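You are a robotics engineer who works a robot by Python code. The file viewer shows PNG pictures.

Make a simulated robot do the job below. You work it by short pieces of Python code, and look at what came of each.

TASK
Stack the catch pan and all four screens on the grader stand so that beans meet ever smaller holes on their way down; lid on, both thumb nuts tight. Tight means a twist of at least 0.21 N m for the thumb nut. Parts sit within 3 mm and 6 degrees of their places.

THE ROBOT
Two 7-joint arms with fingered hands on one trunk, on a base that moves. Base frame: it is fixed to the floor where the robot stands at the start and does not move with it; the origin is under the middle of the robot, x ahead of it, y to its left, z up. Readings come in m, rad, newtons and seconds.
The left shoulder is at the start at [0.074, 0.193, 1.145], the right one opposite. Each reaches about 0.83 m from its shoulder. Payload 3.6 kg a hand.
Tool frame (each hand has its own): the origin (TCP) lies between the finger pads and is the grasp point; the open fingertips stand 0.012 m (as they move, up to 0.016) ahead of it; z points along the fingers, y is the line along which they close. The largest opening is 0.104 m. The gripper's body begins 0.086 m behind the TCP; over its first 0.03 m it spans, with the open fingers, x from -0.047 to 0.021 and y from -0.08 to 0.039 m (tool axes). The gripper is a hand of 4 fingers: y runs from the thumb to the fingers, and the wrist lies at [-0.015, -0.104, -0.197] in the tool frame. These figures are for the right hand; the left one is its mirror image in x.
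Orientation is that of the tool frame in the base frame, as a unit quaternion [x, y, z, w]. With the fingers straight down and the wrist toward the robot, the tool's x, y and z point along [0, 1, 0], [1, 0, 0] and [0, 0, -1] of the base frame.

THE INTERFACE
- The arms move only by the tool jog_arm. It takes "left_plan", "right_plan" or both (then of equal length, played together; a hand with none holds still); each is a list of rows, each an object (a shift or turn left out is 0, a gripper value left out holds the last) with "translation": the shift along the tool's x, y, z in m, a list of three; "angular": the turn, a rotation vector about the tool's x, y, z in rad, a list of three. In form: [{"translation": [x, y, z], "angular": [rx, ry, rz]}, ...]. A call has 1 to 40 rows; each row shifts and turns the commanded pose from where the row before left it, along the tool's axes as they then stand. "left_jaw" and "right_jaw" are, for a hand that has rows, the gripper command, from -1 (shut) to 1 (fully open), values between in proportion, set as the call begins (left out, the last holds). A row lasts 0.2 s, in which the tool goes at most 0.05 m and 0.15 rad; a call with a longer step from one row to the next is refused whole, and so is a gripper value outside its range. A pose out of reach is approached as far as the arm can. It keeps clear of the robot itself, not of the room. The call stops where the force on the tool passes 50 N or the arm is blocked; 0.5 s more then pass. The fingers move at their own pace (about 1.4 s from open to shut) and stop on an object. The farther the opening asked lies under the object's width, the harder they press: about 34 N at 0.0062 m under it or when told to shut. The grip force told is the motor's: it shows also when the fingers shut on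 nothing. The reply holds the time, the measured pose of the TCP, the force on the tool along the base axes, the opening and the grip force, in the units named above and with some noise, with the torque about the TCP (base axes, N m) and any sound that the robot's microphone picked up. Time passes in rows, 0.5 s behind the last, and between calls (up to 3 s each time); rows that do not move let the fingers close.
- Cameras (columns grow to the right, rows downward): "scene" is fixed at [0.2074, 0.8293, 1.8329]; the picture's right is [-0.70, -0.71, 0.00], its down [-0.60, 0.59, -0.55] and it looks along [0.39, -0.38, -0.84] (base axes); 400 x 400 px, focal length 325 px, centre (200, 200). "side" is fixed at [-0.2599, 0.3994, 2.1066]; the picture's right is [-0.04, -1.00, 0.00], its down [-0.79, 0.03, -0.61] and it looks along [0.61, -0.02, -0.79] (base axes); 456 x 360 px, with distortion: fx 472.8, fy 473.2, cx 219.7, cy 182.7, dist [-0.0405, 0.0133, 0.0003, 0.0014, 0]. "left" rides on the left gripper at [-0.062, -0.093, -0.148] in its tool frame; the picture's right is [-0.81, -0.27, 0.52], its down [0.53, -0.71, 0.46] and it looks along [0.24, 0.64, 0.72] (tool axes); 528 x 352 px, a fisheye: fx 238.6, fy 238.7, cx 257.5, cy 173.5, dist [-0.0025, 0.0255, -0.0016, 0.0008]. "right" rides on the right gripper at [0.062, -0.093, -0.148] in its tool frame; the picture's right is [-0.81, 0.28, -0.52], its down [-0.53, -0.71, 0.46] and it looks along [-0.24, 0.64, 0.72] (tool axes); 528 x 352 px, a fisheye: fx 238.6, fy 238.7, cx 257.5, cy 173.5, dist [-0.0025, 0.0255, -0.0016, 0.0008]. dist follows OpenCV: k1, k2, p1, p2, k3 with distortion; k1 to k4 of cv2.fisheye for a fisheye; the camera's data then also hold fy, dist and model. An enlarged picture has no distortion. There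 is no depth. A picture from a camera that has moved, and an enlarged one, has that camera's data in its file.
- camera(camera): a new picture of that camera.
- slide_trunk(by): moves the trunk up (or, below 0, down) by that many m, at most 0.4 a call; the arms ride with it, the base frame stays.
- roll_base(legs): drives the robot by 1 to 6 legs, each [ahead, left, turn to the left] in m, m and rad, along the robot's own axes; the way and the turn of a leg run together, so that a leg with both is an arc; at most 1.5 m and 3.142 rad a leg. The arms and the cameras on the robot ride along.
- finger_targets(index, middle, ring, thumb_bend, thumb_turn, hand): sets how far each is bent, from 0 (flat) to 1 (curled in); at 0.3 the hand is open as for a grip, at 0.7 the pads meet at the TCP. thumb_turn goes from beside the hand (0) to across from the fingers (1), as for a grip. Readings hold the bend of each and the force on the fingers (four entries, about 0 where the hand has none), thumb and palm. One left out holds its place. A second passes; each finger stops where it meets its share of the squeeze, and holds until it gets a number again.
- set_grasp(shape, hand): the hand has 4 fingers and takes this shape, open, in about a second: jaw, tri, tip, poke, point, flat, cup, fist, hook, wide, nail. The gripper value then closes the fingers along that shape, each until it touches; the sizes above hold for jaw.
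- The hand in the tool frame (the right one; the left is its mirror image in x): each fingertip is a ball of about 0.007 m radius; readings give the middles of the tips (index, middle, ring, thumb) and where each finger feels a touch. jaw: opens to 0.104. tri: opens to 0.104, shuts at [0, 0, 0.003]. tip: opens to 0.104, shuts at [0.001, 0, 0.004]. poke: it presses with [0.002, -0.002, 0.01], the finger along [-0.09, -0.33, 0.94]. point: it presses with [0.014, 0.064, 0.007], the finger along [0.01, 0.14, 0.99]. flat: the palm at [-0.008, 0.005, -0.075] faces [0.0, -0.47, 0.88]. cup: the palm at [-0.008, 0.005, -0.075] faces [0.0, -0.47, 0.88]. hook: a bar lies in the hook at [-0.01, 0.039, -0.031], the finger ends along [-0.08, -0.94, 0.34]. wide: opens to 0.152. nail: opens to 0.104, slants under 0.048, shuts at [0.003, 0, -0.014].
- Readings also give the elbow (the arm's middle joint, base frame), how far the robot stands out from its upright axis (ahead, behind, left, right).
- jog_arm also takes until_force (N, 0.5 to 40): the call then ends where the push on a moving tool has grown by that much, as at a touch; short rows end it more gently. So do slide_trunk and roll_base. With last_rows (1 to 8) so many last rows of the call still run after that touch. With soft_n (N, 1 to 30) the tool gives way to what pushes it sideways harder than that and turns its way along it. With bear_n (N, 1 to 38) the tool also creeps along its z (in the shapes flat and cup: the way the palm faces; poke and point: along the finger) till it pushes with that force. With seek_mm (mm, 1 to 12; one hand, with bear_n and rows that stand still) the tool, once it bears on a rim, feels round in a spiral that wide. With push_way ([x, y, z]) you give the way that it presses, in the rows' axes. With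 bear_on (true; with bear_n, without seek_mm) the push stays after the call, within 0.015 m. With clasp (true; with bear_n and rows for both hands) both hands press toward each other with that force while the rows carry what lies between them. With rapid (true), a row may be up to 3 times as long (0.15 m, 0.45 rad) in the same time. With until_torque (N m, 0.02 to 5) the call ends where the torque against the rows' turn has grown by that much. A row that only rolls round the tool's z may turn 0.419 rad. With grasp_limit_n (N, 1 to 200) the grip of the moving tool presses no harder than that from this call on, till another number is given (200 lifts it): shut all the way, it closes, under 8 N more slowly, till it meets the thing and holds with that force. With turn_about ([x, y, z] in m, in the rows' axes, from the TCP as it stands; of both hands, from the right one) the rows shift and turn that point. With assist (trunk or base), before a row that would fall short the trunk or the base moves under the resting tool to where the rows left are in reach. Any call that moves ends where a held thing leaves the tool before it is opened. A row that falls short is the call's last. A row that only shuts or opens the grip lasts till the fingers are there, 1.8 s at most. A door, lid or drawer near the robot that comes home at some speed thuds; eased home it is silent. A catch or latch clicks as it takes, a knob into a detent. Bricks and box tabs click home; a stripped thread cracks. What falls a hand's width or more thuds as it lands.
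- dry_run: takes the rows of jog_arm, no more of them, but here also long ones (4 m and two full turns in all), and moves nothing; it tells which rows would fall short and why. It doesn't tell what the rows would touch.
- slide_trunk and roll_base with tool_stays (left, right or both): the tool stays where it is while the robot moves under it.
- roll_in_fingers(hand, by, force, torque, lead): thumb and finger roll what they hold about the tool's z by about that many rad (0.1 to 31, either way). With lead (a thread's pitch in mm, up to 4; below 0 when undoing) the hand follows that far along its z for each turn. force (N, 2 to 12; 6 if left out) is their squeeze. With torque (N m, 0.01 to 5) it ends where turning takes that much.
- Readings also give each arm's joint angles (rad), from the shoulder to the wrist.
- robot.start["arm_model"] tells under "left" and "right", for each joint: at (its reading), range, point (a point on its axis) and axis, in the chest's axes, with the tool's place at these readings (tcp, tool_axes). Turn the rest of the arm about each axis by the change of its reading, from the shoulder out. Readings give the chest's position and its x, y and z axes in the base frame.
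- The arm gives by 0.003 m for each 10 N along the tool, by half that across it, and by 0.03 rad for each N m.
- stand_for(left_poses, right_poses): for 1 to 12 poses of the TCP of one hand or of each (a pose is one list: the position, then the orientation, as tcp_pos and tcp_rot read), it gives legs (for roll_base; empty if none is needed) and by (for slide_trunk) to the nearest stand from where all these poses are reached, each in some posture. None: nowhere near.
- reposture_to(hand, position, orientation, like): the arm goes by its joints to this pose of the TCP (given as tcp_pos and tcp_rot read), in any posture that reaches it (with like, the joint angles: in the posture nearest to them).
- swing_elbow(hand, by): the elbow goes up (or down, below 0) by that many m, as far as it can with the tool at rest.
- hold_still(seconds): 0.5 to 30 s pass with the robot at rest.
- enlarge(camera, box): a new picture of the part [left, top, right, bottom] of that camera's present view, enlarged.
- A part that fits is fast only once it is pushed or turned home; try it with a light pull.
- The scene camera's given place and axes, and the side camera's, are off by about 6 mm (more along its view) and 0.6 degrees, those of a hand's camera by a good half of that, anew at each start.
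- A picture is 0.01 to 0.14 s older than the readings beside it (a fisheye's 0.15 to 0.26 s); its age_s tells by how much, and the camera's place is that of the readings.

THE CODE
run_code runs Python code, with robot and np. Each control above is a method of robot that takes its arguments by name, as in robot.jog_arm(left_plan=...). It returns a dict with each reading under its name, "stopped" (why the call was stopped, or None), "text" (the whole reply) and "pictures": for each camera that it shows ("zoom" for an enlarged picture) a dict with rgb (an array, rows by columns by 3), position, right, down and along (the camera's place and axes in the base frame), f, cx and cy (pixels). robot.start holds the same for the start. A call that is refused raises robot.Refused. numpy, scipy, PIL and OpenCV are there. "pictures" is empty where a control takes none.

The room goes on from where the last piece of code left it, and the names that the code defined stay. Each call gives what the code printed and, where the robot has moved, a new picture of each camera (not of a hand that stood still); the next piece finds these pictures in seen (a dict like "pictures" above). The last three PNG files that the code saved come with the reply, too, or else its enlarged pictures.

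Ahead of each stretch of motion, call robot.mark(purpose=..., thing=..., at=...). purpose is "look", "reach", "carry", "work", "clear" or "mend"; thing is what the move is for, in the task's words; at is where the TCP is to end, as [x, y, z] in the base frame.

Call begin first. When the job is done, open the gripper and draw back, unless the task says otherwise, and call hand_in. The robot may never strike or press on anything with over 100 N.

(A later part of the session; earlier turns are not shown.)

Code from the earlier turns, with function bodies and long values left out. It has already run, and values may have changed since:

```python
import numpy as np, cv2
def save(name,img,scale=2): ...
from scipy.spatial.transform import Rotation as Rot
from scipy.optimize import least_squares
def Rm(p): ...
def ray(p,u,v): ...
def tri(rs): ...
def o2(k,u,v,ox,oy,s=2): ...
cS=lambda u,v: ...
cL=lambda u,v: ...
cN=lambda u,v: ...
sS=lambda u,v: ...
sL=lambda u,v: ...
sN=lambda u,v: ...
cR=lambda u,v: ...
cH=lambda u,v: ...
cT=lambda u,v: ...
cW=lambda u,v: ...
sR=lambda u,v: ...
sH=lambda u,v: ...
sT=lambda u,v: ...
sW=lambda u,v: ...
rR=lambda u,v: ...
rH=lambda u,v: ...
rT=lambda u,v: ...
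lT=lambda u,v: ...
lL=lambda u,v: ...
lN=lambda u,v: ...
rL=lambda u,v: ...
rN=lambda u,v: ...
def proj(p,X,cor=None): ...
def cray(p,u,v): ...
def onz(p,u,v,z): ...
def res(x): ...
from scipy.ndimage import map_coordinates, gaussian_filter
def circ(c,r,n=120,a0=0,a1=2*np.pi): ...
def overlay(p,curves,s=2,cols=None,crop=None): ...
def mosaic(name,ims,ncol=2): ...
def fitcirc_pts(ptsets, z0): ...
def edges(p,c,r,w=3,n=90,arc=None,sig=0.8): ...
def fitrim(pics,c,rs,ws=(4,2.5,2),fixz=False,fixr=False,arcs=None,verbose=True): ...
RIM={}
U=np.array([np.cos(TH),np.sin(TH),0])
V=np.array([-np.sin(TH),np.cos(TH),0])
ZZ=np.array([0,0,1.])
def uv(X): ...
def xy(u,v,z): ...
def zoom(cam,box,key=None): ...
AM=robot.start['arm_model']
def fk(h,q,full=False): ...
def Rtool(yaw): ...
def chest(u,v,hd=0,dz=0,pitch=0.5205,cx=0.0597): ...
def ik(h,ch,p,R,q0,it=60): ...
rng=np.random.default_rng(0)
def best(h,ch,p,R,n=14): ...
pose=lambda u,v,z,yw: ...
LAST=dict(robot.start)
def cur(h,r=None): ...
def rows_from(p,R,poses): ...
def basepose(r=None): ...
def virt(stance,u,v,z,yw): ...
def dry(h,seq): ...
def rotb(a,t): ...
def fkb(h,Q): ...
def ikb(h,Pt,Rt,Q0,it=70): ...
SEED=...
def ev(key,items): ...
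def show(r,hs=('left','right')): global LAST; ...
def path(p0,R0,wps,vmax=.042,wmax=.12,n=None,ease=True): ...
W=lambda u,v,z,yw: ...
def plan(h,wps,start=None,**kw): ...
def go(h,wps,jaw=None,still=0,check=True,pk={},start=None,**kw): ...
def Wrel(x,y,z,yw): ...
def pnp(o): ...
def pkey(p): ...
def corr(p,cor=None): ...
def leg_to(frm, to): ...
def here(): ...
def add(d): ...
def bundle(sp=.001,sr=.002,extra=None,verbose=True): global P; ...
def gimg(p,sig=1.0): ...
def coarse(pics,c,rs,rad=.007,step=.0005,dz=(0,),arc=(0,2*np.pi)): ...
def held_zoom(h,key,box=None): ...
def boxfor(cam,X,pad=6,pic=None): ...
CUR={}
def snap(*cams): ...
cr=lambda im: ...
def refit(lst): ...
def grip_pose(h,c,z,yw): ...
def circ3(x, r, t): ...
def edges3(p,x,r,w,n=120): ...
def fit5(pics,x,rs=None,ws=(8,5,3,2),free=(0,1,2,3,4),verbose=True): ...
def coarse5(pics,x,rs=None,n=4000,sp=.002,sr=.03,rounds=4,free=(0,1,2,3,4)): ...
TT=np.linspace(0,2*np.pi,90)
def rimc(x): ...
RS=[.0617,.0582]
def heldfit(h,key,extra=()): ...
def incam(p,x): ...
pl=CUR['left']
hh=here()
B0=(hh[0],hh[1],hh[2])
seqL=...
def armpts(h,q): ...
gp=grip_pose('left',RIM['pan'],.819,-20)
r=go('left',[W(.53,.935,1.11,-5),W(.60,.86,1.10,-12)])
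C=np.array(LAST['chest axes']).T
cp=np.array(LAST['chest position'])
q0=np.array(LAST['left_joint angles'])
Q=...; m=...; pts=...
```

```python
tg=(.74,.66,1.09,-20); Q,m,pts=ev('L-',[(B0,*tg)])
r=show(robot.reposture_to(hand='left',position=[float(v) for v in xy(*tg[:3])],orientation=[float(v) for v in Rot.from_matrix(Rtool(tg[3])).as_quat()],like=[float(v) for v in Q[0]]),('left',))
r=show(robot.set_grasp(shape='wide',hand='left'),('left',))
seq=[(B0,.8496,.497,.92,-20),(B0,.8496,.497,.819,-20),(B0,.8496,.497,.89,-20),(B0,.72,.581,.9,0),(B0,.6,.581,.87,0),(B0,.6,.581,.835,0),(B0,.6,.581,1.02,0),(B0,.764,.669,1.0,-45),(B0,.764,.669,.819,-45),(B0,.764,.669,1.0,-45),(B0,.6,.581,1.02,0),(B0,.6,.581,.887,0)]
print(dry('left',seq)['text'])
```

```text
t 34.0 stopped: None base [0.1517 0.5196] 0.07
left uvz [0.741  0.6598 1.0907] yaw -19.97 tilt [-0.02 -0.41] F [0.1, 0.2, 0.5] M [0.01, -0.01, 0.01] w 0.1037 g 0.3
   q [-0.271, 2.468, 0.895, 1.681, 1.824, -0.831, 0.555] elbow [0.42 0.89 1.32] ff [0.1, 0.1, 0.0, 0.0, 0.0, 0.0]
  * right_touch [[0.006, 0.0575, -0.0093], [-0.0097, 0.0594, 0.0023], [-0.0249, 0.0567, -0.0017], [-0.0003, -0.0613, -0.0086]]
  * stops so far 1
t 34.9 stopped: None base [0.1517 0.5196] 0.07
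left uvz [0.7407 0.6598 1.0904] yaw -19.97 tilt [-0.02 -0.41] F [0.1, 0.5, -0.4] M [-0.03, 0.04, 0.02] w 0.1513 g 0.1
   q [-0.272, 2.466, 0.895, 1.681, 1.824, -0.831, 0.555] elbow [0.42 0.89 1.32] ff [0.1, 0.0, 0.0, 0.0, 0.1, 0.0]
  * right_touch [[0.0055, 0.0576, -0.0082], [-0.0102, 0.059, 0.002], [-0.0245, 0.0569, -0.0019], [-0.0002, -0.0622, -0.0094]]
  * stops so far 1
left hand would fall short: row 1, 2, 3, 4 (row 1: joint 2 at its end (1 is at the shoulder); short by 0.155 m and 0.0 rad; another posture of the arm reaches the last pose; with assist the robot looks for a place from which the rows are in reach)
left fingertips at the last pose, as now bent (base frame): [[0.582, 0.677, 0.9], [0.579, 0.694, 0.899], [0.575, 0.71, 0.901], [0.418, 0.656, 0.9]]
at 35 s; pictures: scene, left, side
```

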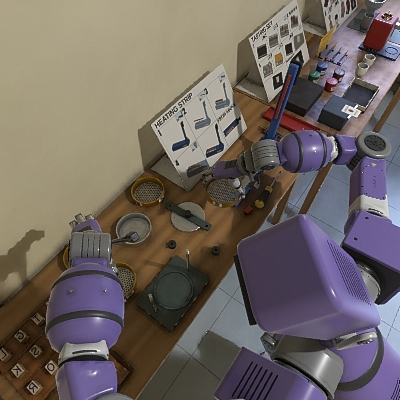

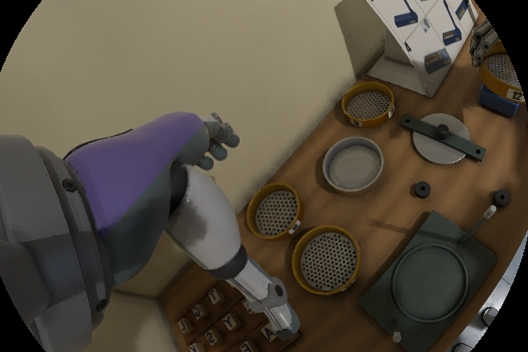

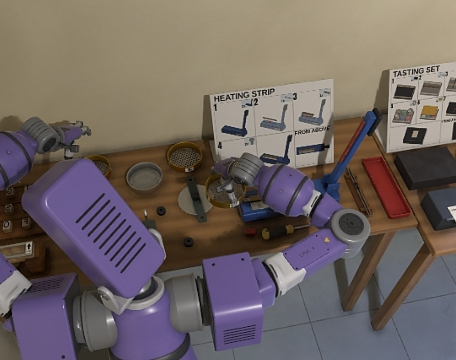

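```python
C=np.array(LAST['chest axes']).T; cp=np.array(LAST['chest position']); q0=np.array(LAST['left_joint angles'])
M2=np.array([U,V,ZZ])
cands=[(u,v,z,yw) for u in (.66,.70,.74,.78,.82) for v in (.56,.62,.68,.74,.80,.86) for z in (.94,.97,1.0,1.03,1.06) for yw in (-40,-20,0)]
Q,m,pts=ev('L-',[(B0,*c) for c in cands]); out=[]
ts=np.linspace(0,1,25)
for c,q,mm in zip(cands,Q,m):
    if mm<.15 or q[1]>1.45: continue
    T,RT,ps,_=fkb('left',q0+(q-q0)*ts[:,None]); T=(cp+T@C.T)@M2.T; ps=(cp+ps@C.T)@M2.T
    a,b=T[0],T[-1]; s=np.clip((T-a)@(b-a)/((b-a)@(b-a)),0,1); dev=np.linalg.norm(T-a-s[:,None]*(b-a),axis=1).max()
    sink=min(a[2],b[2])-T[:,2].min(); L=np.linalg.norm(np.diff(T,axis=0),axis=1).sum()+np.linalg.norm(b-[.85,.497,.9])
    dpost=np.linalg.norm(T-[.6,.663,.98],axis=1).min()
    out.append((L,c,dev,sink,ps[:,5,1].max(),T[:,1].max(),T[:,2].min(),dpost,q))
out.sort(key=lambda o:o[0])
ok=[o for o in out if o[2]<.18 and o[3]<.04]
for o in ok[:12]: print(round(o[0],2),o[1],np.round(o[2:8],3),np.round(o[8],2))
print(len(ok),len(out))
```

```text
0.95 (0.66, 0.86, 0.97, -20) [0.159 0.    0.978 0.974 0.975 0.178] [ 1.3   1.35 -0.6   1.92  1.4  -1.17  0.14]
0.95 (0.66, 0.86, 0.94, -20) [0.171 0.    0.977 0.974 0.945 0.178] [ 1.19  1.35 -0.57  1.92  1.36 -1.09  0.14]
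0.95 (0.66, 0.86, 1.0, -20) [0.149 0.    0.982 0.977 1.005 0.178] [ 1.43  1.35 -0.64  1.91  1.44 -1.24  0.14]
0.95 (0.66, 0.86, 0.97, 0) [0.156 0.    0.959 0.979 0.975 0.178] [ 1.36  1.34 -0.67  2.03  1.14 -1.27  0.63]
0.96 (0.66, 0.86, 0.94, 0) [0.168 0.    0.957 0.978 0.945 0.178] [ 1.23  1.34 -0.62  2.04  1.08 -1.21  0.64]
0.96 (0.66, 0.86, 1.0, 0) [0.149 0.    0.964 0.982 1.005 0.178] [ 1.51  1.34 -0.73  2.02  1.2  -1.33  0.61]
0.97 (0.66, 0.86, 1.03, -20) [0.145 0.001 0.988 0.983 1.034 0.178] [ 1.59  1.34 -0.72  1.89  1.48 -1.31  0.14]
0.98 (0.66, 0.86, 1.03, 0) [0.146 0.003 0.971 0.986 1.032 0.178] [ 1.68  1.34 -0.82  2.    1.26 -1.39  0.6 ]
0.98 (0.66, 0.86, 0.97, -40) [0.171 0.    1.009 0.988 0.975 0.178] [ 1.39  1.31 -0.67  1.76  1.66 -1.21 -0.35]
0.99 (0.66, 0.86, 1.0, -40) [0.162 0.    1.013 0.99  1.005 0.178] [ 1.52  1.31 -0.72  1.75  1.69 -1.27 -0.33]
0.99 (0.66, 0.86, 1.06, -20) [0.145 0.005 0.997 0.989 1.06  0.178] [ 1.76  1.33 -0.81  1.85  1.52 -1.37  0.14]
1.0 (0.66, 0.86, 1.03, -40) [0.157 0.002 1.019 0.994 1.033 0.178] [ 1.66  1.31 -0.78  1.73  1.72 -1.34 -0.31]
17 450
at 35 s; pictures: none, as the robot has not moved
```

```python
SEED['Lf']=('left',[-.6,2.3,1.3,1.7,1.4,-1.1,.5])
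for Bc in [(.165,.36,0),(.165,.31,0),(.15,.36,-10),(.13,.40,-15)]:
    sL=[(Bc,.8496,.497,.92,-20),(Bc,.8496,.497,.819,-20),(Bc,.8496,.497,.89,-20),(Bc,.72,.581,.9,0),(Bc,.6,.581,.87,0),(Bc,.6,.581,.835,0),(Bc,.6,.581,1.02,0),(Bc,.764,.669,1.0,-45),(Bc,.764,.669,.819,-45),(Bc,.764,.669,1.0,-45),(Bc,.6,.581,1.02,0),(Bc,.6,.581,.887,0),(Bc,.6,.581,1.02,0),(Bc,.6,.581,.94,0)]
    sR=[(Bc,.62,.45,1.03,15),(Bc,.6,.581,1.03,15),(Bc,.6,.581,.86,15),(Bc,.6,.581,1.03,15),(Bc,.732,.336,.9,-40),(Bc,.732,.336,.828,-40),(Bc,.732,.336,1.0,-40),(Bc,.6,.581,1.03,46),(Bc,.6,.581,.98,46),(Bc,.6,.501,1.03,36),(Bc,.573,.387,.81,20),(Bc,.6,.501,1.0,20),(Bc,.708,.458,.81,20),(Bc,.6,.661,1.0,30)]
    print(Bc); print(' ',dry('left',sL)['text'].split('\n')[0]); print('  ',np.round(ev('Lf',sL)[1],2)); print(' ',dry('right',sR)['text'].split('\n')[0]); print('  ',np.round(ev('R+',sR)[1],2))
```

```text
(0.165, 0.36, 0)
  left hand would fall short: row 2 (row 2: joint 1, 2 at its end (1 is at the shoulder); short by 0.034 m and 0.0 rad; another posture of the arm reaches the last pose; with assist the robot looks for a place from which the rows are in reach)
   [-0.03 -0.29 -0.09  0.36  0.1   0.14  0.09  0.44  0.21  0.44  0.09  0.08  0.09  0.06]
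  every row is in reach
   [0.54 0.22 0.2  0.22 0.45 0.49 0.38 0.37 0.37 0.58 0.25 0.5  0.48 0.04]
(0.165, 0.31, 0)
  every row is in reach
   [ 0.07 -0.01  0.06  0.45  0.14  0.19  0.14  0.47  0.16  0.47  0.14  0.13  0.14  0.1 ]
  right hand would fall short: row 14 (row 14: joint 2 at its end (1 is at the shoulder); short by 0.062 m and 0.035 rad; no clear posture reaches the last pose from here; it does with the base 0.071 m ahead and 0.071 to the left; it does with the tool turned by [0.262, -0.035, 0.0] rad about the base axes; with assist the robot looks for a place from which the rows are in reach)
   [ 0.49  0.06  0.04  0.06  0.43  0.43  0.37  0.21  0.21  0.43  0.32  0.34  0.43 -0.64]
(0.15, 0.36, -10)
  every row is in reach
   [0.21 0.13 0.19 0.47 0.05 0.1  0.04 0.67 0.31 0.67 0.04 0.03 0.04 0.01]
  right hand would fall short: row 2, 4, 8, 14 (row 2: the arm would meet the robot's body; short by 0.009 m and 0.0 rad; no clear posture reaches the last pose from here; it does with the base 0.0 m ahead and 0.1 to the left; it does with the tool turned by [0.349, 0.401, 0.0] rad about the base axes; with assist the robot looks for a place from which the rows are in reach)
   [ 0.44  0.02  0.01  0.02  0.35  0.33  0.36  0.16  0.16  0.38  0.32  0.31  0.34 -0.76]
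(0.13, 0.4, -15)
  every row is in reach
   [0.22 0.14 0.2  0.48 0.05 0.1  0.04 0.72 0.37 0.72 0.04 0.03 0.04 0.  ]
  right hand would fall short: row 5, 6, 7, 8, 14 (row 5: the arm would meet the other arm; short by 0.075 m and 0.244 rad; no clear posture reaches the last pose from here; it does with the base 0.071 m ahead and 0.071 to the left; it does with the tool turned by [0.262, 0.035, 0.0] rad about the base axes; with assist the robot looks for a place from which the rows are in reach)
   [ 0.45  0.05  0.04  0.05  0.31  0.29  0.32  0.16  0.17  0.39  0.34  0.33  0.3  -0.67]
at 35 s; pictures: scene, side
```

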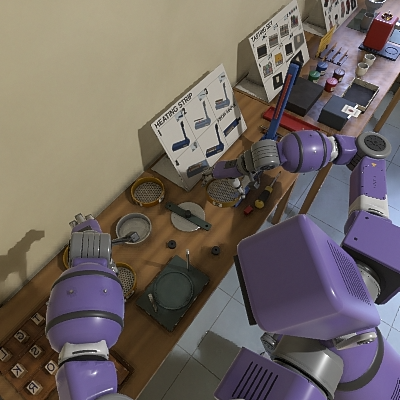

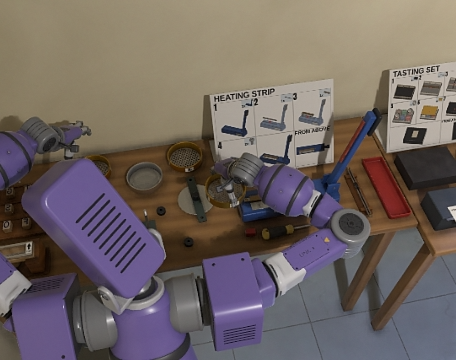

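```python
tg=(.665,.85,1.0,-20); Q,m,pts=ev('L-',[(B0,*tg)]); q=Q[0]; print(q)
T,RT,ps,_=fkb('left',q0+(q-q0)*ts[:,None])
HP=np.array([[.047,.094,0],[-.023,.094,0],[0,-.092,0],[.047,0,-.13],[-.085,-.11,-.15],[.06,-.104,-.197]])
X=(cp+(T[:,None]+HP@RT.transpose(0,2,1))@C.T)@M2.T; print('max v',X[...,1].max(0),'min z',X[...,2].min(0),'post',np.linalg.norm(X-[.6,.663,.98],axis=2).min(0))
if X[...,1].max()<1.075:
    robot.mark(purpose='mend',thing='catch pan',at=[float(v) for v in xy(*tg[:3])])
    r=show(robot.reposture_to(hand='left',position=[float(v) for v in xy(*tg[:3])],orientation=[float(v) for v in Rot.from_matrix(Rtool(tg[3])).as_quat()],like=[float(v) for v in q]),('left',))
    seq=[(B0,.78,.68,1.0,-20)]+seq; print(dry('left',seq)['text'])
```

```text
[ 1.4806  1.3197 -0.688   1.91    1.4207 -1.2504  0.1689]
max v [1.0318 0.962  0.9732 1.0206 0.8829 1.0274] min z [1.0052 1.0055 1.0049 1.1348 1.1547 1.2013] post [0.2611 0.1973 0.1256 0.2892 0.2374 0.3258]
t 38.5 stopped: None base [0.1517 0.5196] 0.07
left uvz [0.6648 0.8498 0.9996] yaw -19.81 tilt [0. 0.] F [-0.6, 0.1, 1.1] M [-0.05, 0.02, 0.0] w 0.152 g 0.1
   q [1.449, 1.311, -0.67, 1.904, 1.405, -1.246, 0.169] elbow [0.32 1.01 1.11] ff [0.0, 0.0, 0.0, 0.1, 0.1, 0.0]
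  * right_touch [[0.0065, 0.0585, -0.0095], [-0.0101, 0.0594, 0.0023], [-0.0247, 0.0572, -0.0024], [-0.0005, -0.0622, -0.0095]]
  * stops so far 1
every row is in reach
left fingertips at the last pose, as now bent (base frame): [[0.582, 0.675, 0.901], [0.58, 0.692, 0.9], [0.578, 0.709, 0.904], [0.418, 0.656, 0.902]]
at 38 s; pictures: scene, left, side
```

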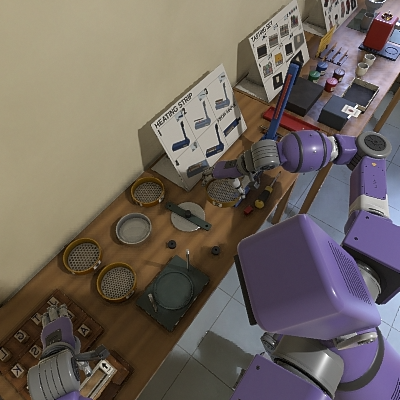

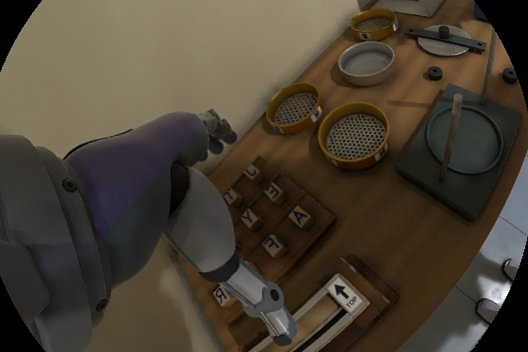

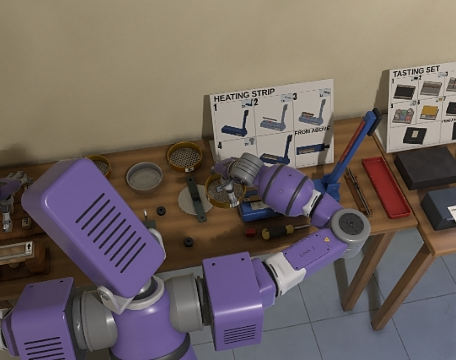

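```python
POSTS=np.array([[.6013,.5025],[.6015,.6626]])
def spheres(h,Q,c,C):
    T,RT,ps,ax=fkb(h,np.atleast_2d(Q)); f=lambda X:(c+X@C.T)@M2.T
    S=[];R_=[]
    for t,rad in [(0,.07),(.25,.056),(.4,.061),(.55,.061),(.7,.055),(.85,.045),(1,.058)]: S.append(f(ps[:,3]+(ps[:,5]-ps[:,3])*t)); R_.append(rad)
    for t in (.5,.75): S.append(f(ps[:,1]+(ps[:,3]-ps[:,1])*t)); R_.append(.055)
    sg=1 if h=='right' else -1
    for pt,rad in [((-.015,-.104,-.197),.048),((-.015,-.085,-.162),.047),((-.014,-.06,-.125),.04),((-.012,-.02,-.10),.038),((.067,-.103,-.16),.025),((.035,-.11,-.185),.02)]:
        S.append(f(T+RT@(np.array(pt)*[sg,1,1]))); R_.append(rad)
    return np.stack(S,1),np.array(R_)
def postclear(h,Q,c,C):
    S,R_=spheres(h,Q,c,C); d=[]
    for pp in POSTS: d.append(np.sqrt(((S[...,:2]-pp)**2).sum(-1)+np.maximum(0,S[...,2]-.979)**2)-R_-.004)
    return np.min(d,axis=(0,2))
def chest_now(): return np.array(LAST['chest position']),np.array(LAST['chest axes']).T
def family(h,q0,c,C,p,R,n=160):
    lim=np.array(AM[h]['range']); Q=np.clip(np.array(q0)+rng.normal(0,1,(n,1))*np.array([.3,0,-.6,0,0,0,0])*1.2+rng.normal(0,.15,(n,7)),lim[:,0],lim[:,1])
    Pt=np.tile(C.T@(p-c),(n,1)); Rt=np.tile(C.T@R,(n,1,1))
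    for k in range(40):
        T,RT,pts,axs=fkb(h,Q); e=np.c_[Pt-T,0.3*Rot.from_matrix(Rt@RT.transpose(0,2,1)).as_rotvec()]
        J=np.concatenate([np.cross(axs,T[:,None]-pts).transpose(0,2,1),0.3*axs.transpose(0,2,1)],1)
        dq=np.einsum('nij,nj->ni',J.transpose(0,2,1)@np.linalg.inv(J@J.transpose(0,2,1)+1e-4*np.eye(6)),e)
        dq*=np.minimum(1,0.3/np.abs(dq).max(1))[:,None]; Q=np.clip(Q+dq,lim[:,0],lim[:,1])
    ok=np.linalg.norm(e,axis=1)<1e-3; Q=Q[ok]; E=(c+fkb(h,Q)[2][:,3]@C.T)@M2.T; mg=np.minimum(Q-lim[:,0],lim[:,1]-Q).min(1)
    return Q,E,mg,postclear(h,Q,c,C)
def famprint(h,q0,ch,tg):
    Q,E,mg,cl=family(h,q0,*ch,*W(*tg)); s=str(tg)+' '
    for z in np.arange(.92,1.26,.04):
        if len(E)==0: break
        i=np.argmin(abs(E[:,2]-z))
        if abs(E[i,2]-z)<.015: s+='| z%.2f v%.2f m%.2f c%d '%(E[i,2],E[i,1],mg[i],cl[i]*1000)
    print(s)
ch=chest_now(); qs=SEED['L-'][1]
for yw in (-45,-20,0,20,35): famprint('left',qs,ch,(.8496,.497,.819,yw))
for yw in (-60,-45,-30): famprint('left',qs,ch,(.764,.669,.819,yw))
for yw in (-20,0,20): famprint('left',qs,ch,(.6,.581,.838,yw))
```

```text
(0.8496, 0.497, 0.819, -45) | z1.04 v0.69 m0.40 c-5 | z1.08 v0.70 m0.47 c17 
(0.8496, 0.497, 0.819, -20) | z1.00 v0.68 m0.35 c-18 | z1.04 v0.71 m0.49 c-8 | z1.08 v0.72 m0.51 c13 
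(0.8496, 0.497, 0.819, 0) | z1.00 v0.66 m0.29 c4 | z1.04 v0.69 m0.42 c2 | z1.08 v0.70 m0.45 c21 
(0.8496, 0.497, 0.819, 20) | z1.01 v0.60 m0.06 c-11 | z1.04 v0.64 m0.26 c12 | z1.08 v0.65 m0.30 c30 
(0.8496, 0.497, 0.819, 35) 
(0.764, 0.669, 0.819, -60) | z0.96 v0.83 m0.63 c52 | z1.00 v0.87 m0.84 c52 | z1.04 v0.89 m1.02 c52 | z1.08 v0.89 m1.06 c52 | z1.12 v0.89 m0.65 c52 
(0.764, 0.669, 0.819, -45) | z0.92 v0.76 m0.50 c23 | z0.96 v0.85 m0.77 c23 | z1.00 v0.88 m0.95 c23 | z1.04 v0.90 m1.11 c23 | z1.08 v0.90 m1.02 c23 | z1.12 v0.90 m0.67 c23 
(0.764, 0.669, 0.819, -30) | z0.92 v0.80 m0.63 c10 | z0.96 v0.86 m0.82 c10 | z1.00 v0.89 m0.97 c10 | z1.04 v0.90 m0.99 c10 | z1.08 v0.91 m0.99 c10 | z1.12 v0.90 m0.70 c10 
(0.6, 0.581, 0.838, -20) | z0.92 v0.86 m0.27 c23 | z0.96 v0.89 m0.27 c23 | z1.00 v0.90 m0.27 c23 | z1.04 v0.91 m0.27 c23 | z1.08 v0.91 m0.27 c23 | z1.11 v0.91 m0.27 c23 | z1.15 v0.89 m0.27 c23 
(0.6, 0.581, 0.838, 0) | z0.92 v0.84 m0.24 c30 | z0.96 v0.87 m0.27 c30 | z1.00 v0.88 m0.27 c30 | z1.04 v0.88 m0.27 c30 | z1.08 v0.88 m0.27 c30 | z1.12 v0.87 m0.27 c30 
(0.6, 0.581, 0.838, 20) | z0.92 v0.81 m0.00 c39 | z0.96 v0.83 m0.04 c38 | z1.00 v0.85 m0.10 c38 | z1.04 v0.85 m0.18 c38 | z1.09 v0.84 m0.29 c38
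at 38 s; pictures: none, as the robot has not moved
```

```python
qh=[2.0,.1,-1.8,1.0,1.3,-.8,.6]
for yw in (-30,-20,-10,0,10): famprint('left',qh,ch,(.8496,.497,.819,yw))
for tg in [(.74,.76,1.0,-20),(.80,.64,.98,-15),(.84,.53,.93,-10),(.8496,.497,.88,-10),(.8496,.497,.86,-10),(.72,.56,.90,0),(.66,.58,.89,0)]:
    famprint('left',qs,ch,tg); famprint('left',qh,ch,tg)
```

```text
(0.8496, 0.497, 0.819, -30) | z1.00 v0.67 m0.33 c-20 | z1.04 v0.71 m0.49 c-9 | z1.08 v0.72 m0.52 c14 | z1.12 v0.71 m0.47 c39 
(0.8496, 0.497, 0.819, -20) | z1.01 v0.69 m0.41 c-19 | z1.04 v0.71 m0.49 c-8 | z1.08 v0.72 m0.51 c13 | z1.12 v0.71 m0.47 c39 
(0.8496, 0.497, 0.819, -10) | z1.00 v0.68 m0.35 c-11 | z1.04 v0.70 m0.47 c-4 | z1.08 v0.71 m0.49 c16 | z1.12 v0.70 m0.44 c41 | z1.15 v0.67 m0.14 c63 
(0.8496, 0.497, 0.819, 0) | z1.01 v0.67 m0.32 c1 | z1.04 v0.69 m0.43 c2 | z1.08 v0.70 m0.45 c22 | z1.12 v0.68 m0.40 c45 | z1.15 v0.66 m0.09 c65 
(0.8496, 0.497, 0.819, 10) | z1.01 v0.64 m0.24 c8 | z1.04 v0.67 m0.36 c11 | z1.08 v0.68 m0.39 c31 | z1.12 v0.66 m0.33 c53 | z1.15 v0.64 m0.06 c56 
(0.74, 0.76, 1.0, -20) | z1.00 v0.88 m0.27 c159 | z1.04 v0.92 m0.45 c165 | z1.08 v0.95 m0.62 c165 | z1.12 v0.96 m0.77 c165 | z1.16 v0.97 m0.79 c165 | z1.21 v0.96 m0.52 c165 | z1.24 v0.96 m0.34 c165 
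(0.74, 0.76, 1.0, -20) | z1.04 v0.92 m0.46 c165 | z1.08 v0.95 m0.61 c165 | z1.12 v0.96 m0.77 c165 | z1.16 v0.97 m0.79 c165 | z1.20 v0.96 m0.57 c165 | z1.24 v0.96 m0.32 c165 
(0.8, 0.64, 0.98, -15) | z1.00 v0.77 m0.33 c55 | z1.04 v0.83 m0.48 c94 | z1.08 v0.86 m0.62 c117 | z1.12 v0.87 m0.77 c136 | z1.16 v0.88 m0.85 c147 | z1.20 v0.87 m0.67 c147 
(0.8, 0.64, 0.98, -15) | z1.01 v0.80 m0.38 c70 | z1.04 v0.83 m0.48 c94 | z1.08 v0.86 m0.63 c118 | z1.12 v0.87 m0.75 c135 | z1.16 v0.88 m0.85 c147 | z1.20 v0.87 m0.67 c147 | z1.24 v0.86 m0.49 c147 
(0.84, 0.53, 0.93, -10) | z1.00 v0.66 m0.27 c14 | z1.04 v0.73 m0.53 c30 | z1.08 v0.75 m0.63 c56 | z1.12 v0.77 m0.67 c79 | z1.15 v0.77 m0.67 c101 | z1.19 v0.76 m0.61 c117 
(0.84, 0.53, 0.93, -10) | z1.04 v0.73 m0.54 c32 | z1.08 v0.75 m0.63 c56 | z1.12 v0.77 m0.67 c80 | z1.16 v0.76 m0.67 c104 | z1.20 v0.75 m0.54 c121 | z1.24 v0.72 m0.20 c139 
(0.8496, 0.497, 0.88, -10) | z1.00 v0.63 m0.17 c23 | z1.04 v0.70 m0.45 c15 | z1.08 v0.72 m0.52 c37 | z1.12 v0.72 m0.53 c60 | z1.15 v0.72 m0.50 c79 
(0.8496, 0.497, 0.88, -10) | z1.04 v0.70 m0.45 c15 | z1.08 v0.72 m0.52 c39 | z1.12 v0.72 m0.53 c61 | z1.16 v0.71 m0.49 c86 | z1.19 v0.69 m0.19 c106 
(0.8496, 0.497, 0.86, -10) | z1.00 v0.66 m0.27 c7 | z1.04 v0.70 m0.46 c8 | z1.08 v0.72 m0.52 c30 | z1.13 v0.71 m0.50 c61 
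(0.8496, 0.497, 0.86, -10) | z1.04 v0.70 m0.45 c7 | z1.08 v0.72 m0.52 c31 | z1.12 v0.72 m0.51 c54 | z1.16 v0.70 m0.41 c79 | z1.19 v0.67 m0.08 c96 
(0.72, 0.56, 0.9, 0) | z0.92 v0.72 m0.22 c14 | z0.96 v0.78 m0.27 c12 | z1.00 v0.81 m0.36 c24 | z1.04 v0.83 m0.45 c40 | z1.08 v0.84 m0.55 c54 | z1.12 v0.84 m0.66 c54 | z1.16 v0.84 m0.70 c54 
(0.72, 0.56, 0.9, 0) | z0.96 v0.78 m0.27 c12 | z1.01 v0.82 m0.37 c26 | z1.04 v0.83 m0.45 c39 | z1.08 v0.84 m0.55 c54 | z1.12 v0.84 m0.66 c54 | z1.16 v0.84 m0.70 c54 | z1.20 v0.83 m0.56 c54 | z1.24 v0.80 m0.36 c54 
(0.66, 0.58, 0.89, 0) | z0.92 v0.79 m0.15 c33 | z0.96 v0.83 m0.22 c33 | z1.00 v0.85 m0.30 c33 | z1.04 v0.87 m0.39 c33 | z1.08 v0.88 m0.43 c33 | z1.13 v0.87 m0.43 c33 | z1.16 v0.87 m0.43 c33 
(0.66, 0.58, 0.89, 0) | z0.92 v0.79 m0.16 c33 | z0.95 v0.83 m0.21 c33 | z1.00 v0.85 m0.31 c33 | z1.04 v0.87 m0.40 c33 | z1.08 v0.87 m0.43 c33 | z1.12 v0.88 m0.43 c33 | z1.16 v0.87 m0.43 c33 | z1.20 v0.86 m0.43 c33 | z1.24 v0.83 m0.34 c33
at 38 s; pictures: none, as the robot has not moved
```

```python
gp=grip_pose('left',RIM['pan'],.819,0)
robot.mark(purpose='reach',thing='catch pan',at=[float(v) for v in gp[0]])
r=go('left',[W(.76,.72,1.0,-15),W(.83,.56,.955,-5),(gp[0]+[0,0,.07],gp[1])],jaw=.9,still=2)
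def clr(h): return float(postclear(h,np.array(LAST[h+'_joint angles']),*chest_now())[0])
print('post clearance',clr('left'))
def seefit(h,key,c,extra=(),rad=.012,free=(0,1,2)):
    snap(h); p=zoom(h,boxfor(h,circ(c,.074)),key); pics=[p]+list(extra)
    c2=coarse(pics,c[:3],RS,rad,.001,dz=(-.002,0,.002)); x=fit5(pics,coarse5(pics,c2,sp=.001,n=1500,free=free),free=free); return x,p
x,p=seefit('left','lpan',RIM['pan'][:3]); print(uv(RIM['pan'][:3]))
snap('scene'); ps=zoom('scene',[100,195,167,262],'cP2')
mosaic('o1.png',[overlay(p,rimc(x),s=1),overlay(ps,rimc(x),s=1)],2)
```

```text
t 41.6 stopped: None base [0.1517 0.5197] 0.07
left uvz [0.8479 0.4931 0.8895] yaw 0.14 tilt [-0.01 -0.16] F [-0.1, -0.3, -1.2] M [-0.03, 0.01, 0.03] w 0.1437 g 0.2
   q [1.751, 0.033, -1.098, 0.953, 0.562, -1.269, 0.833] elbow [0.52 0.69 1.06] ff [0.0, 0.0, 0.0, 0.1, 0.0, 0.1]
  * left_mean force [-0.07, 0.16, -0.16]
  * right_mean force [-0.32, 0.43, -1.82]
  * right_touch [[0.0052, 0.0588, -0.0094], [-0.0098, 0.059, 0.0017], [-0.025, 0.0568, -0.0021], [-0.0001, -0.0621, -0.0092]]
  * left joints allow a turn about the tool's z of [1.047, -0.698]
  * stops so far 1
post clearance 0.030561720897575955
fit uvz [0.8476 0.497  0.833 ] normal(u,v deg) [0. 0.] n 175 inl 0.93
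[0.8496 0.4973 0.8308]
at 42 s; pictures: scene, left, side, o1.png
```

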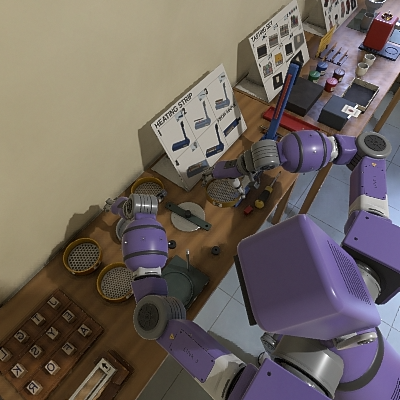

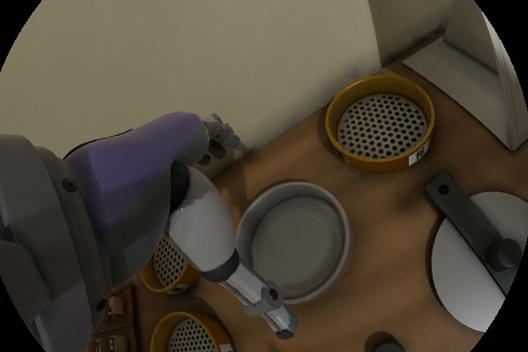

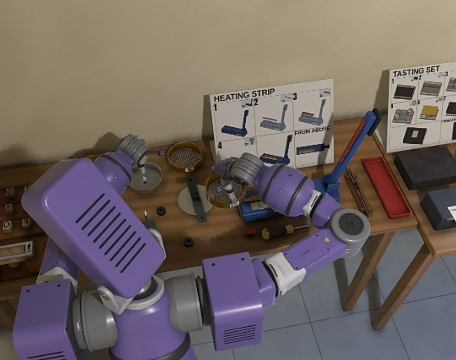

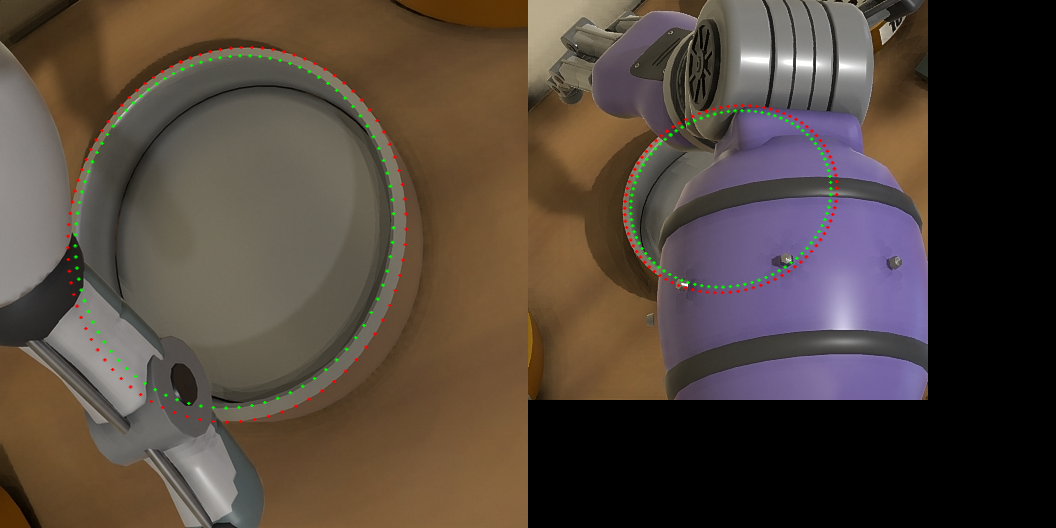

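```python
r=show(robot.swing_elbow(hand='left',by=.09),('left',)); print('post clearance',clr('left'))
c=xy(.8485,.4971,.831); gp=grip_pose('left',c,.820,0)
if clr('left')>.065:
    r=go('left',[gp],pk=dict(vmax=.02),until_force=None) if False else go('left',[gp],pk=dict(vmax=.02))
    print('post clearance',clr('left'))
```

```text
t 43.1 stopped: None base [0.1517 0.5196] 0.07
left uvz [0.8494 0.4924 0.8899] yaw -0.02 tilt [ 0.07 -0.09] F [-0.2, 0.4, 0.3] M [0.02, -0.01, 0.0] w 0.1437 g 0.0
   q [2.117, 0.059, -1.899, 0.951, 1.199, -0.956, 1.115] elbow [0.54 0.7  1.15] ff [0.0, 0.0, 0.0, 0.0, 0.0, 0.0]
  * right_touch [[0.0063, 0.059, -0.0095], [-0.0093, 0.059, 0.002], [-0.0251, 0.0562, -0.002], [0.0001, -0.0618, -0.0092]]
  * stops so far 1
post clearance 0.08679472403900754
t 44.8 stopped: None base [0.1517 0.5196] 0.07
left uvz [0.8468 0.4934 0.8194] yaw -0.02 tilt [ 0.07 -0.09] F [0.0, -0.3, 0.1] M [-0.03, 0.01, 0.01] w 0.1437 g 0.0
   q [1.998, 0.01, -1.955, 0.845, 1.143, -0.852, 1.147] elbow [0.54 0.69 1.11] ff [0.0, 0.1, 0.0, 0.1, 0.0, 0.1]
  * right_touch [[0.0062, 0.0584, -0.0089], [-0.0111, 0.0584, 0.0013], [-0.0248, 0.0569, -0.0019], [0.0005, -0.0614, -0.0092]]
  * left joints allow a turn about the tool's z of [0.524, -0.524]
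  * stops so far 1
post clearance 0.041761317719436655
at 45 s; pictures: scene, left, side
```

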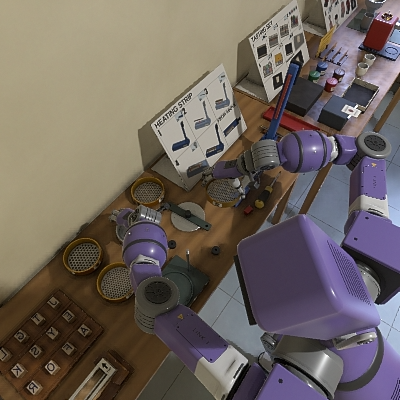

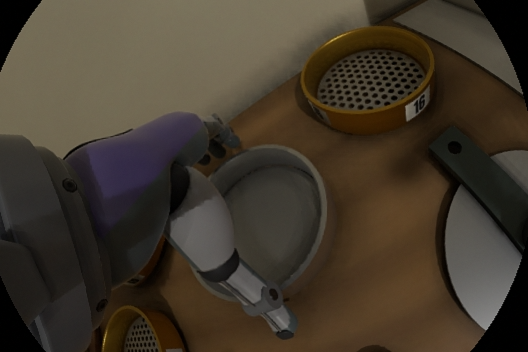

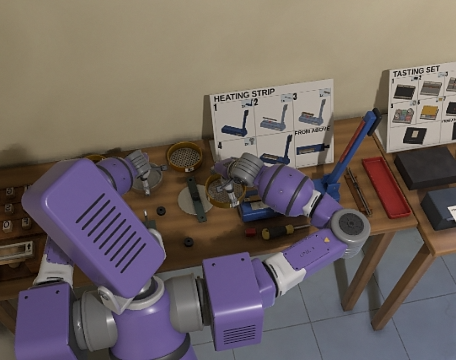

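```python
STILL=[{'translation':[0,0,0]}]
r=show(robot.jog_arm(left_plan=STILL,left_jaw=-1,grasp_limit_n=15),('left',))
SC=xy(.6014,.5826,.8235)
if r['left_grasp_force']>10 and .11<r['left_gripper_width']<.125:
    tp=grip_pose('left',SC,.866,0)
    robot.mark(purpose='carry',thing='catch pan',at=[float(v) for v in grip_pose('left',SC,.838,0)[0]])
    T,R=cur('left')
    r=go('left',[(T+[0,0,.04],Rtool(0)),W(.79,.555,.90,0),W(.70,.5776,.895,0),W(.63,.5776,.885,0),tp],pk=dict(vmax=.035),still=2)
    print('post clearance',clr('left'))
```

```text
t 46.3 stopped: None base [0.1517 0.5196] 0.07
left uvz [0.8472 0.4929 0.8211] yaw -0.02 tilt [ 0.07 -0.09] F [-1.0, 0.3, 1.4] M [-0.02, 0.12, -0.02] w 0.121 g 14.5
   q [1.998, 0.01, -1.955, 0.846, 1.143, -0.852, 1.147] elbow [0.54 0.69 1.11] ff [8.8, 2.4, 0.9, 0.0, 13.0, 0.0]
  * left_mean force [0.14, -0.08, 0.71]
  * left_touch [[-0.0061, 0.0591, -0.0104], [0.0101, 0.0593, 0.0011], [0.0251, 0.0557, -0.0031], [0.0014, -0.0623, -0.0108]]
  * right_mean force [-0.15, 0.05, -1.91]
  * right_touch [[0.0059, 0.0581, -0.0093], [-0.0103, 0.0583, 0.0019], [-0.0253, 0.0565, -0.0024], [0.0003, -0.0614, -0.0086]]
  * left joints allow a turn about the tool's z of [0.524, -0.524]
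  * stops so far 1
t 49.3 stopped: None base [0.1517 0.5197] 0.07
left uvz [0.6009 0.5773 0.8657] yaw -0.09 tilt [-0.21  0.42] F [-0.3, 0.7, -1.6] M [0.02, 0.0, 0.01] w 0.116 g 14.3
   q [2.225, 0.572, -2.051, 2.258, 0.745, -1.337, 1.895] elbow [0.5  0.86 1.17] ff [12.5, 4.5, 3.2, 0.1, 18.8, 0.1]
  * left_mean force [-0.2, -0.09, -0.85]
  * left_touch [[-0.0066, 0.0587, -0.0102], [0.0104, 0.0594, 0.0011], [0.0251, 0.0559, -0.0016], [0.0001, -0.0615, -0.0092]]
  * right_mean force [-0.23, 0.2, -1.71]
  * right_touch [[0.0058, 0.058, -0.0088], [-0.0103, 0.0592, 0.0022], [-0.0254, 0.0564, -0.0022], [0.0, -0.0622, -0.0087]]
  * left joints allow a turn about the tool's z of [1.047, -1.396]
  * stops so far 1
post clearance 0.03426808449420912
at 49 s; pictures: scene, left, side
```

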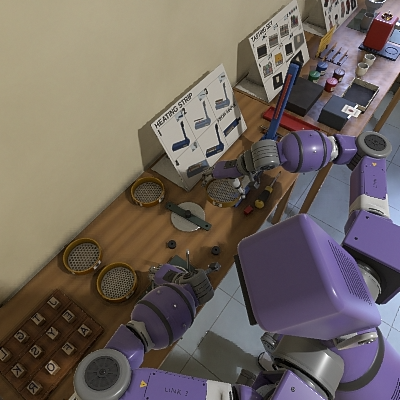

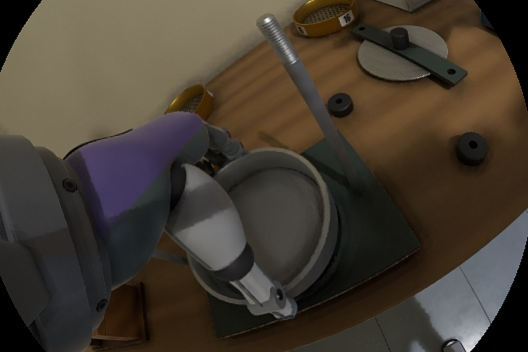

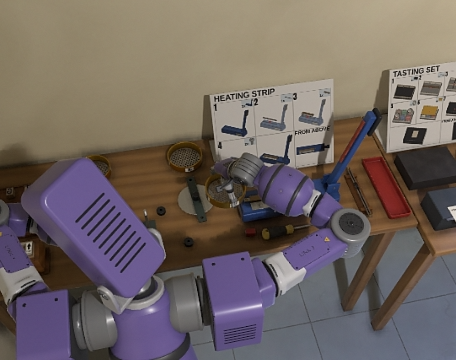

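```python
xh,pl=heldfit('left','hpan'); snap('right')
pl2=zoom('left',boxfor('left',np.vstack([circ(SC,.07),circ(xh[:3],.066)])),'hpan2')
pr=zoom('right',boxfor('right',np.vstack([circ(SC,.068),circ(xh[:3],.066)])),'rpan')
print(pr['f'],pl2['f'])
ring=np.r_[SC,0,0]
mosaic('o1.png',[overlay(pl2,rimc(xh)+rimc(ring),s=2)],1); mosaic('o2.png',[overlay(pr,rimc(xh)+rimc(ring),s=2)],1)
```

```text
fit uvz [0.6005 0.5816 0.8773] normal(u,v deg) [-0.46 -2.39] n 163 inl 0.96
in tool [ 0.0044 -0.0004 -0.0116] tilt in tool [1.9698 0.6625]
263.6 567.4
at 49 s; pictures: o1.png, o2.png
```

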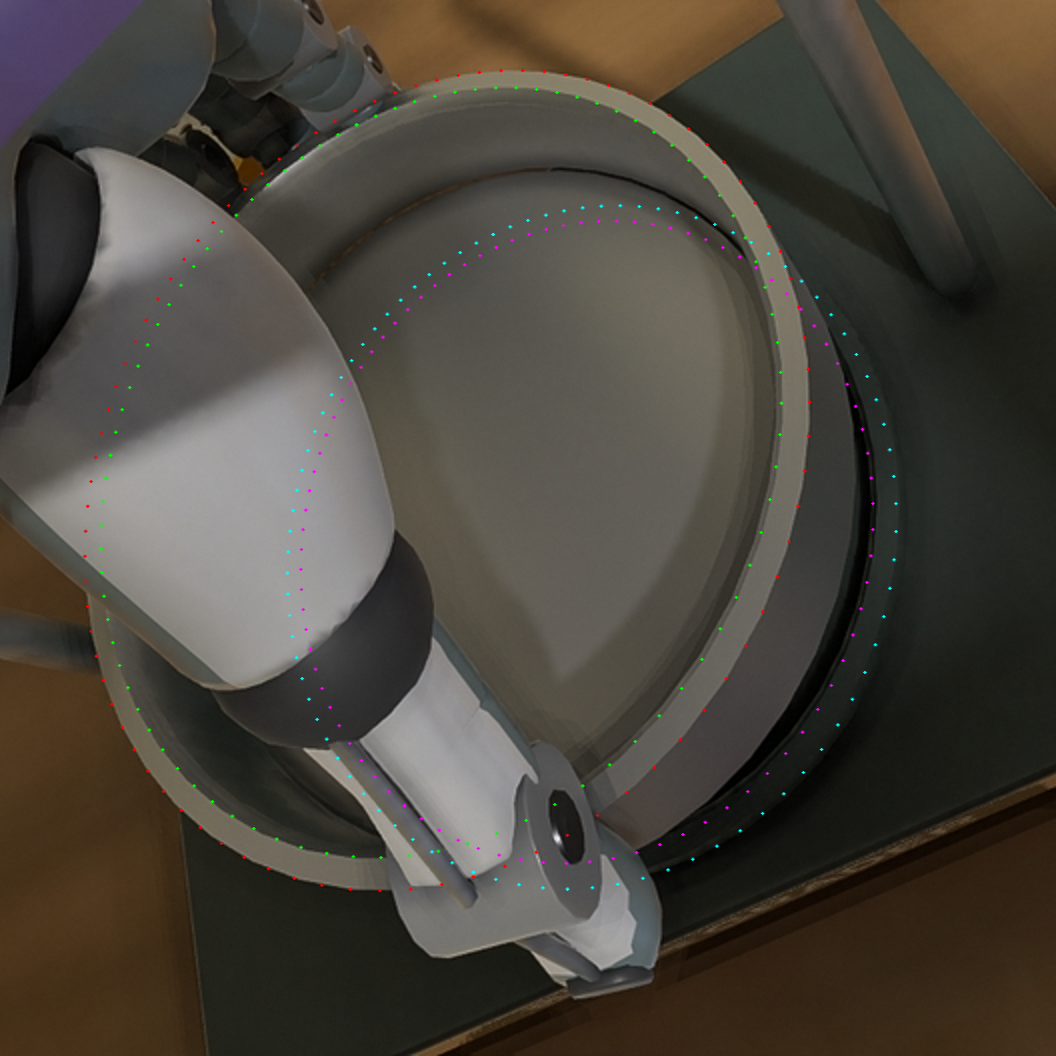

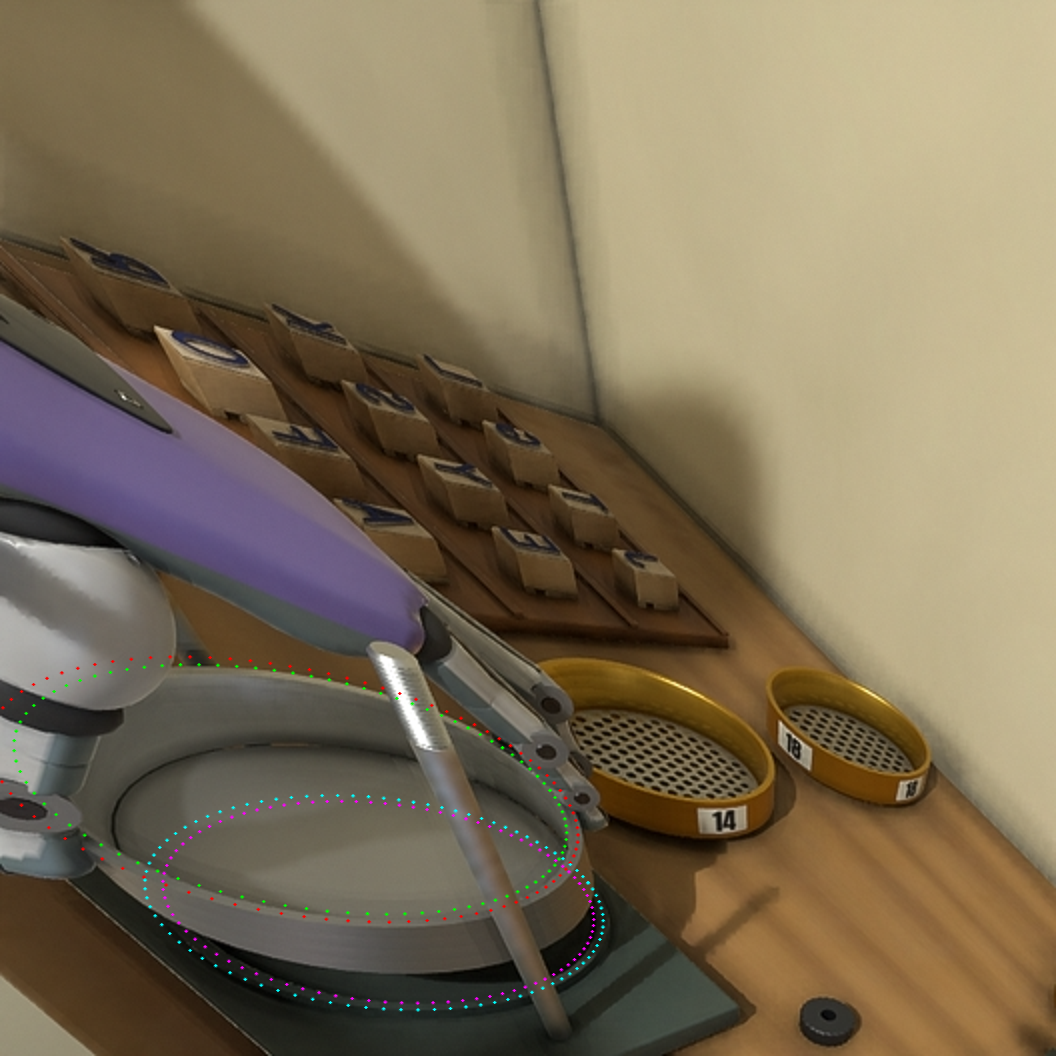

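```python
HW=.026
def cdrop(x,r,t,dz):
    Rr=Rot.from_rotvec([x[3],x[4],0]).as_matrix(); return x[:3]+np.c_[r*np.cos(t),r*np.sin(t),0*t-dz]@Rr.T
def projo(p,X,off): return proj(p,X-off)
def edgesG(p,x,r,dz,w,off,mask=None,n=160,thr=.12):
    t=np.linspace(0,2*np.pi,n,endpoint=False); X=cdrop(x,r,t,dz); q=projo(p,X,off); tg=projo(p,cdrop(x,r,t+1e-3,dz),off)-q; nr=np.c_[tg[:,1],-tg[:,0]]; nr/=np.linalg.norm(nr,axis=1)[:,None]
    if '_g' not in p: p['_g']=gaussian_filter(np.sqrt(p['rgb'].astype(float)),(.8,.8,0))
    s=np.arange(-w-.5,w+.51,.25); H,Wd=p['rgb'].shape[:2]; pts=q[:,None]+s[None,:,None]*nr[:,None]
    v=np.array([map_coordinates(p['_g'][...,k],[pts[...,1]-.5,pts[...,0]-.5],order=1) for k in range(3)])
    g=np.linalg.norm(v[...,4:]-v[...,:-4],axis=0); j=g.argmax(1); gm=g.max(1)
    ok=(j>0)&(j<g.shape[1]-1)&(gm>thr)&(pts.min((1,2))>2)&(pts[...,0].max(1)<Wd-2)&(pts[...,1].max(1)<H-2)
    ok&=((X-p['position'])@np.array(p['along']))>.02
    if mask is not None: ok&=mask(X,q)
    return np.c_[t,pts[np.arange(n),j+2],nr][ok]
def relfit(pics,xh,xt,ws=(4,3,2,1.5),zt_sd=.001,bottom=True,name='o1.png',s=1):
    global HW
    y=np.r_[xh,xt[:3],np.zeros(3*len(pics))]; zt=xt[2]
    for w in ws:
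        xh,xt=y[:5],np.r_[y[5:8],0,0]; E=[]
        for i,p in enumerate(pics):
            off=y[8+3*i:11+3*i]; hull=cv2.convexHull(np.vstack([projo(p,cdrop(xh,RS[0],TT,d),off) for d in (0,HW)]).astype(np.float32))
            vis=lambda X,q:np.array([cv2.pointPolygonTest(hull,(float(a),float(b)),True)<-3 for a,b in q])
            def facing(X,q):
                d=(p['position']-X)[:,:2]; nn=(X-xh[:3])[:,:2]; return (d*nn).sum(1)/np.linalg.norm(d,axis=1)/np.linalg.norm(nn,axis=1)>.2
            for r in RS: E+=[(i,0,r,0,edgesG(p,xh,r,0,w,off,thr=.25)),(i,1,r,0,edgesG(p,xt,r,0,w,off,vis))]
            if bottom: E.append((i,0,RS[0],HW,edgesG(p,xh,RS[0],HW,w,off,facing,thr=.2)))
        def raw(y):
            xs=[y[:5],np.r_[y[5:8],0,0]]
            return [((projo(pics[i],cdrop(xs[o],r,e[:,0],dz),y[8+3*i:11+3*i])-e[:,1:3])*e[:,3:5]).sum(1) if len(e) else np.zeros(0) for i,o,r,dz,e in E]
        def rr(y):
            a=np.concatenate(raw(y))/.6; a=np.sign(a)*np.sqrt(np.log1p(a**2))
            return np.r_[a*.5,y[8:]/.0012,(y[7]-zt)/zt_sd]
        sol=least_squares(rr,y,x_scale=.01); y=sol.x
    xh,xt=y[:5],np.r_[y[5:8],0,0]; nrm=Rot.from_rotvec([xh[3],xh[4],0]).apply([0,0,1]); foot=xh[:3]-nrm*(HW+.004)
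    print('held rim',uv(xh[:3]),'normal',np.round(np.degrees([nrm@U,nrm@V]),2),'target',uv(xt[:3]),'cam offs',np.round(y[8:]*1000,1))
    print('target-foot (mm)',np.round(uv(xt[:3]-foot)*1000,2),[(pics[i]['cam'][0],o,len(a),round(float(np.mean(abs(a)<.8)),2) if len(a) else 0) for (i,o,r,dz,e),a in zip(E,raw(y))])
    mosaic(name,[overlay(p,[cdrop(x,r,TT,d)-y[8+3*i:11+3*i] for x,r,d in [(xh,RS[0],0),(xh,RS[1],0),(xt,RS[0],0),(xt,RS[1],0),(xh,RS[0],HW)]],s=s) for i,p in enumerate(pics)],2)
    return xh,xt,foot,nrm
pr2=zoom('right',[8,75,90,150],'rpan2'); print(pr2['f'])
xh2,xt,foot,nrm=relfit([pl2,pr2],xh,ring,ws=(6,5,4,3,2,1.5))
print('left only'); _=relfit([pl2],xh,ring,ws=(4,3,2,1.5),name='o2.png',s=2)
```

```text
563.2
held rim [0.601  0.5814 0.8755] normal [-0.42 -2.32] target [0.6026 0.5818 0.8242] cam offs [ 0.5 -0.1 -1.8 -0.5  0.1  0.8]
target-foot (mm) [  1.39  -0.78 -21.38] [('l', 0, 122, 0.97), ('l', 1, 9, 0.78), ('l', 0, 103, 0.98), ('l', 1, 24, 0.83), ('l', 0, 36, 0.97), ('r', 0, 80, 0.94), ('r', 1, 62, 0.97), ('r', 0, 74, 0.96), ('r', 1, 48, 0.9), ('r', 0, 50, 1.0)]
left only
held rim [0.6005 0.5816 0.8772] normal [-0.48 -2.4 ] target [0.6018 0.5828 0.8236] cam offs [ 0.   0.  -0.1]
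target-foot (mm) [  1.01  -0.07 -23.63] [('l', 0, 122, 0.97), ('l', 1, 16, 0.5), ('l', 0, 103, 0.98), ('l', 1, 26, 0.65), ('l', 0, 36, 0.97)]
at 49 s; pictures: o1.png
```

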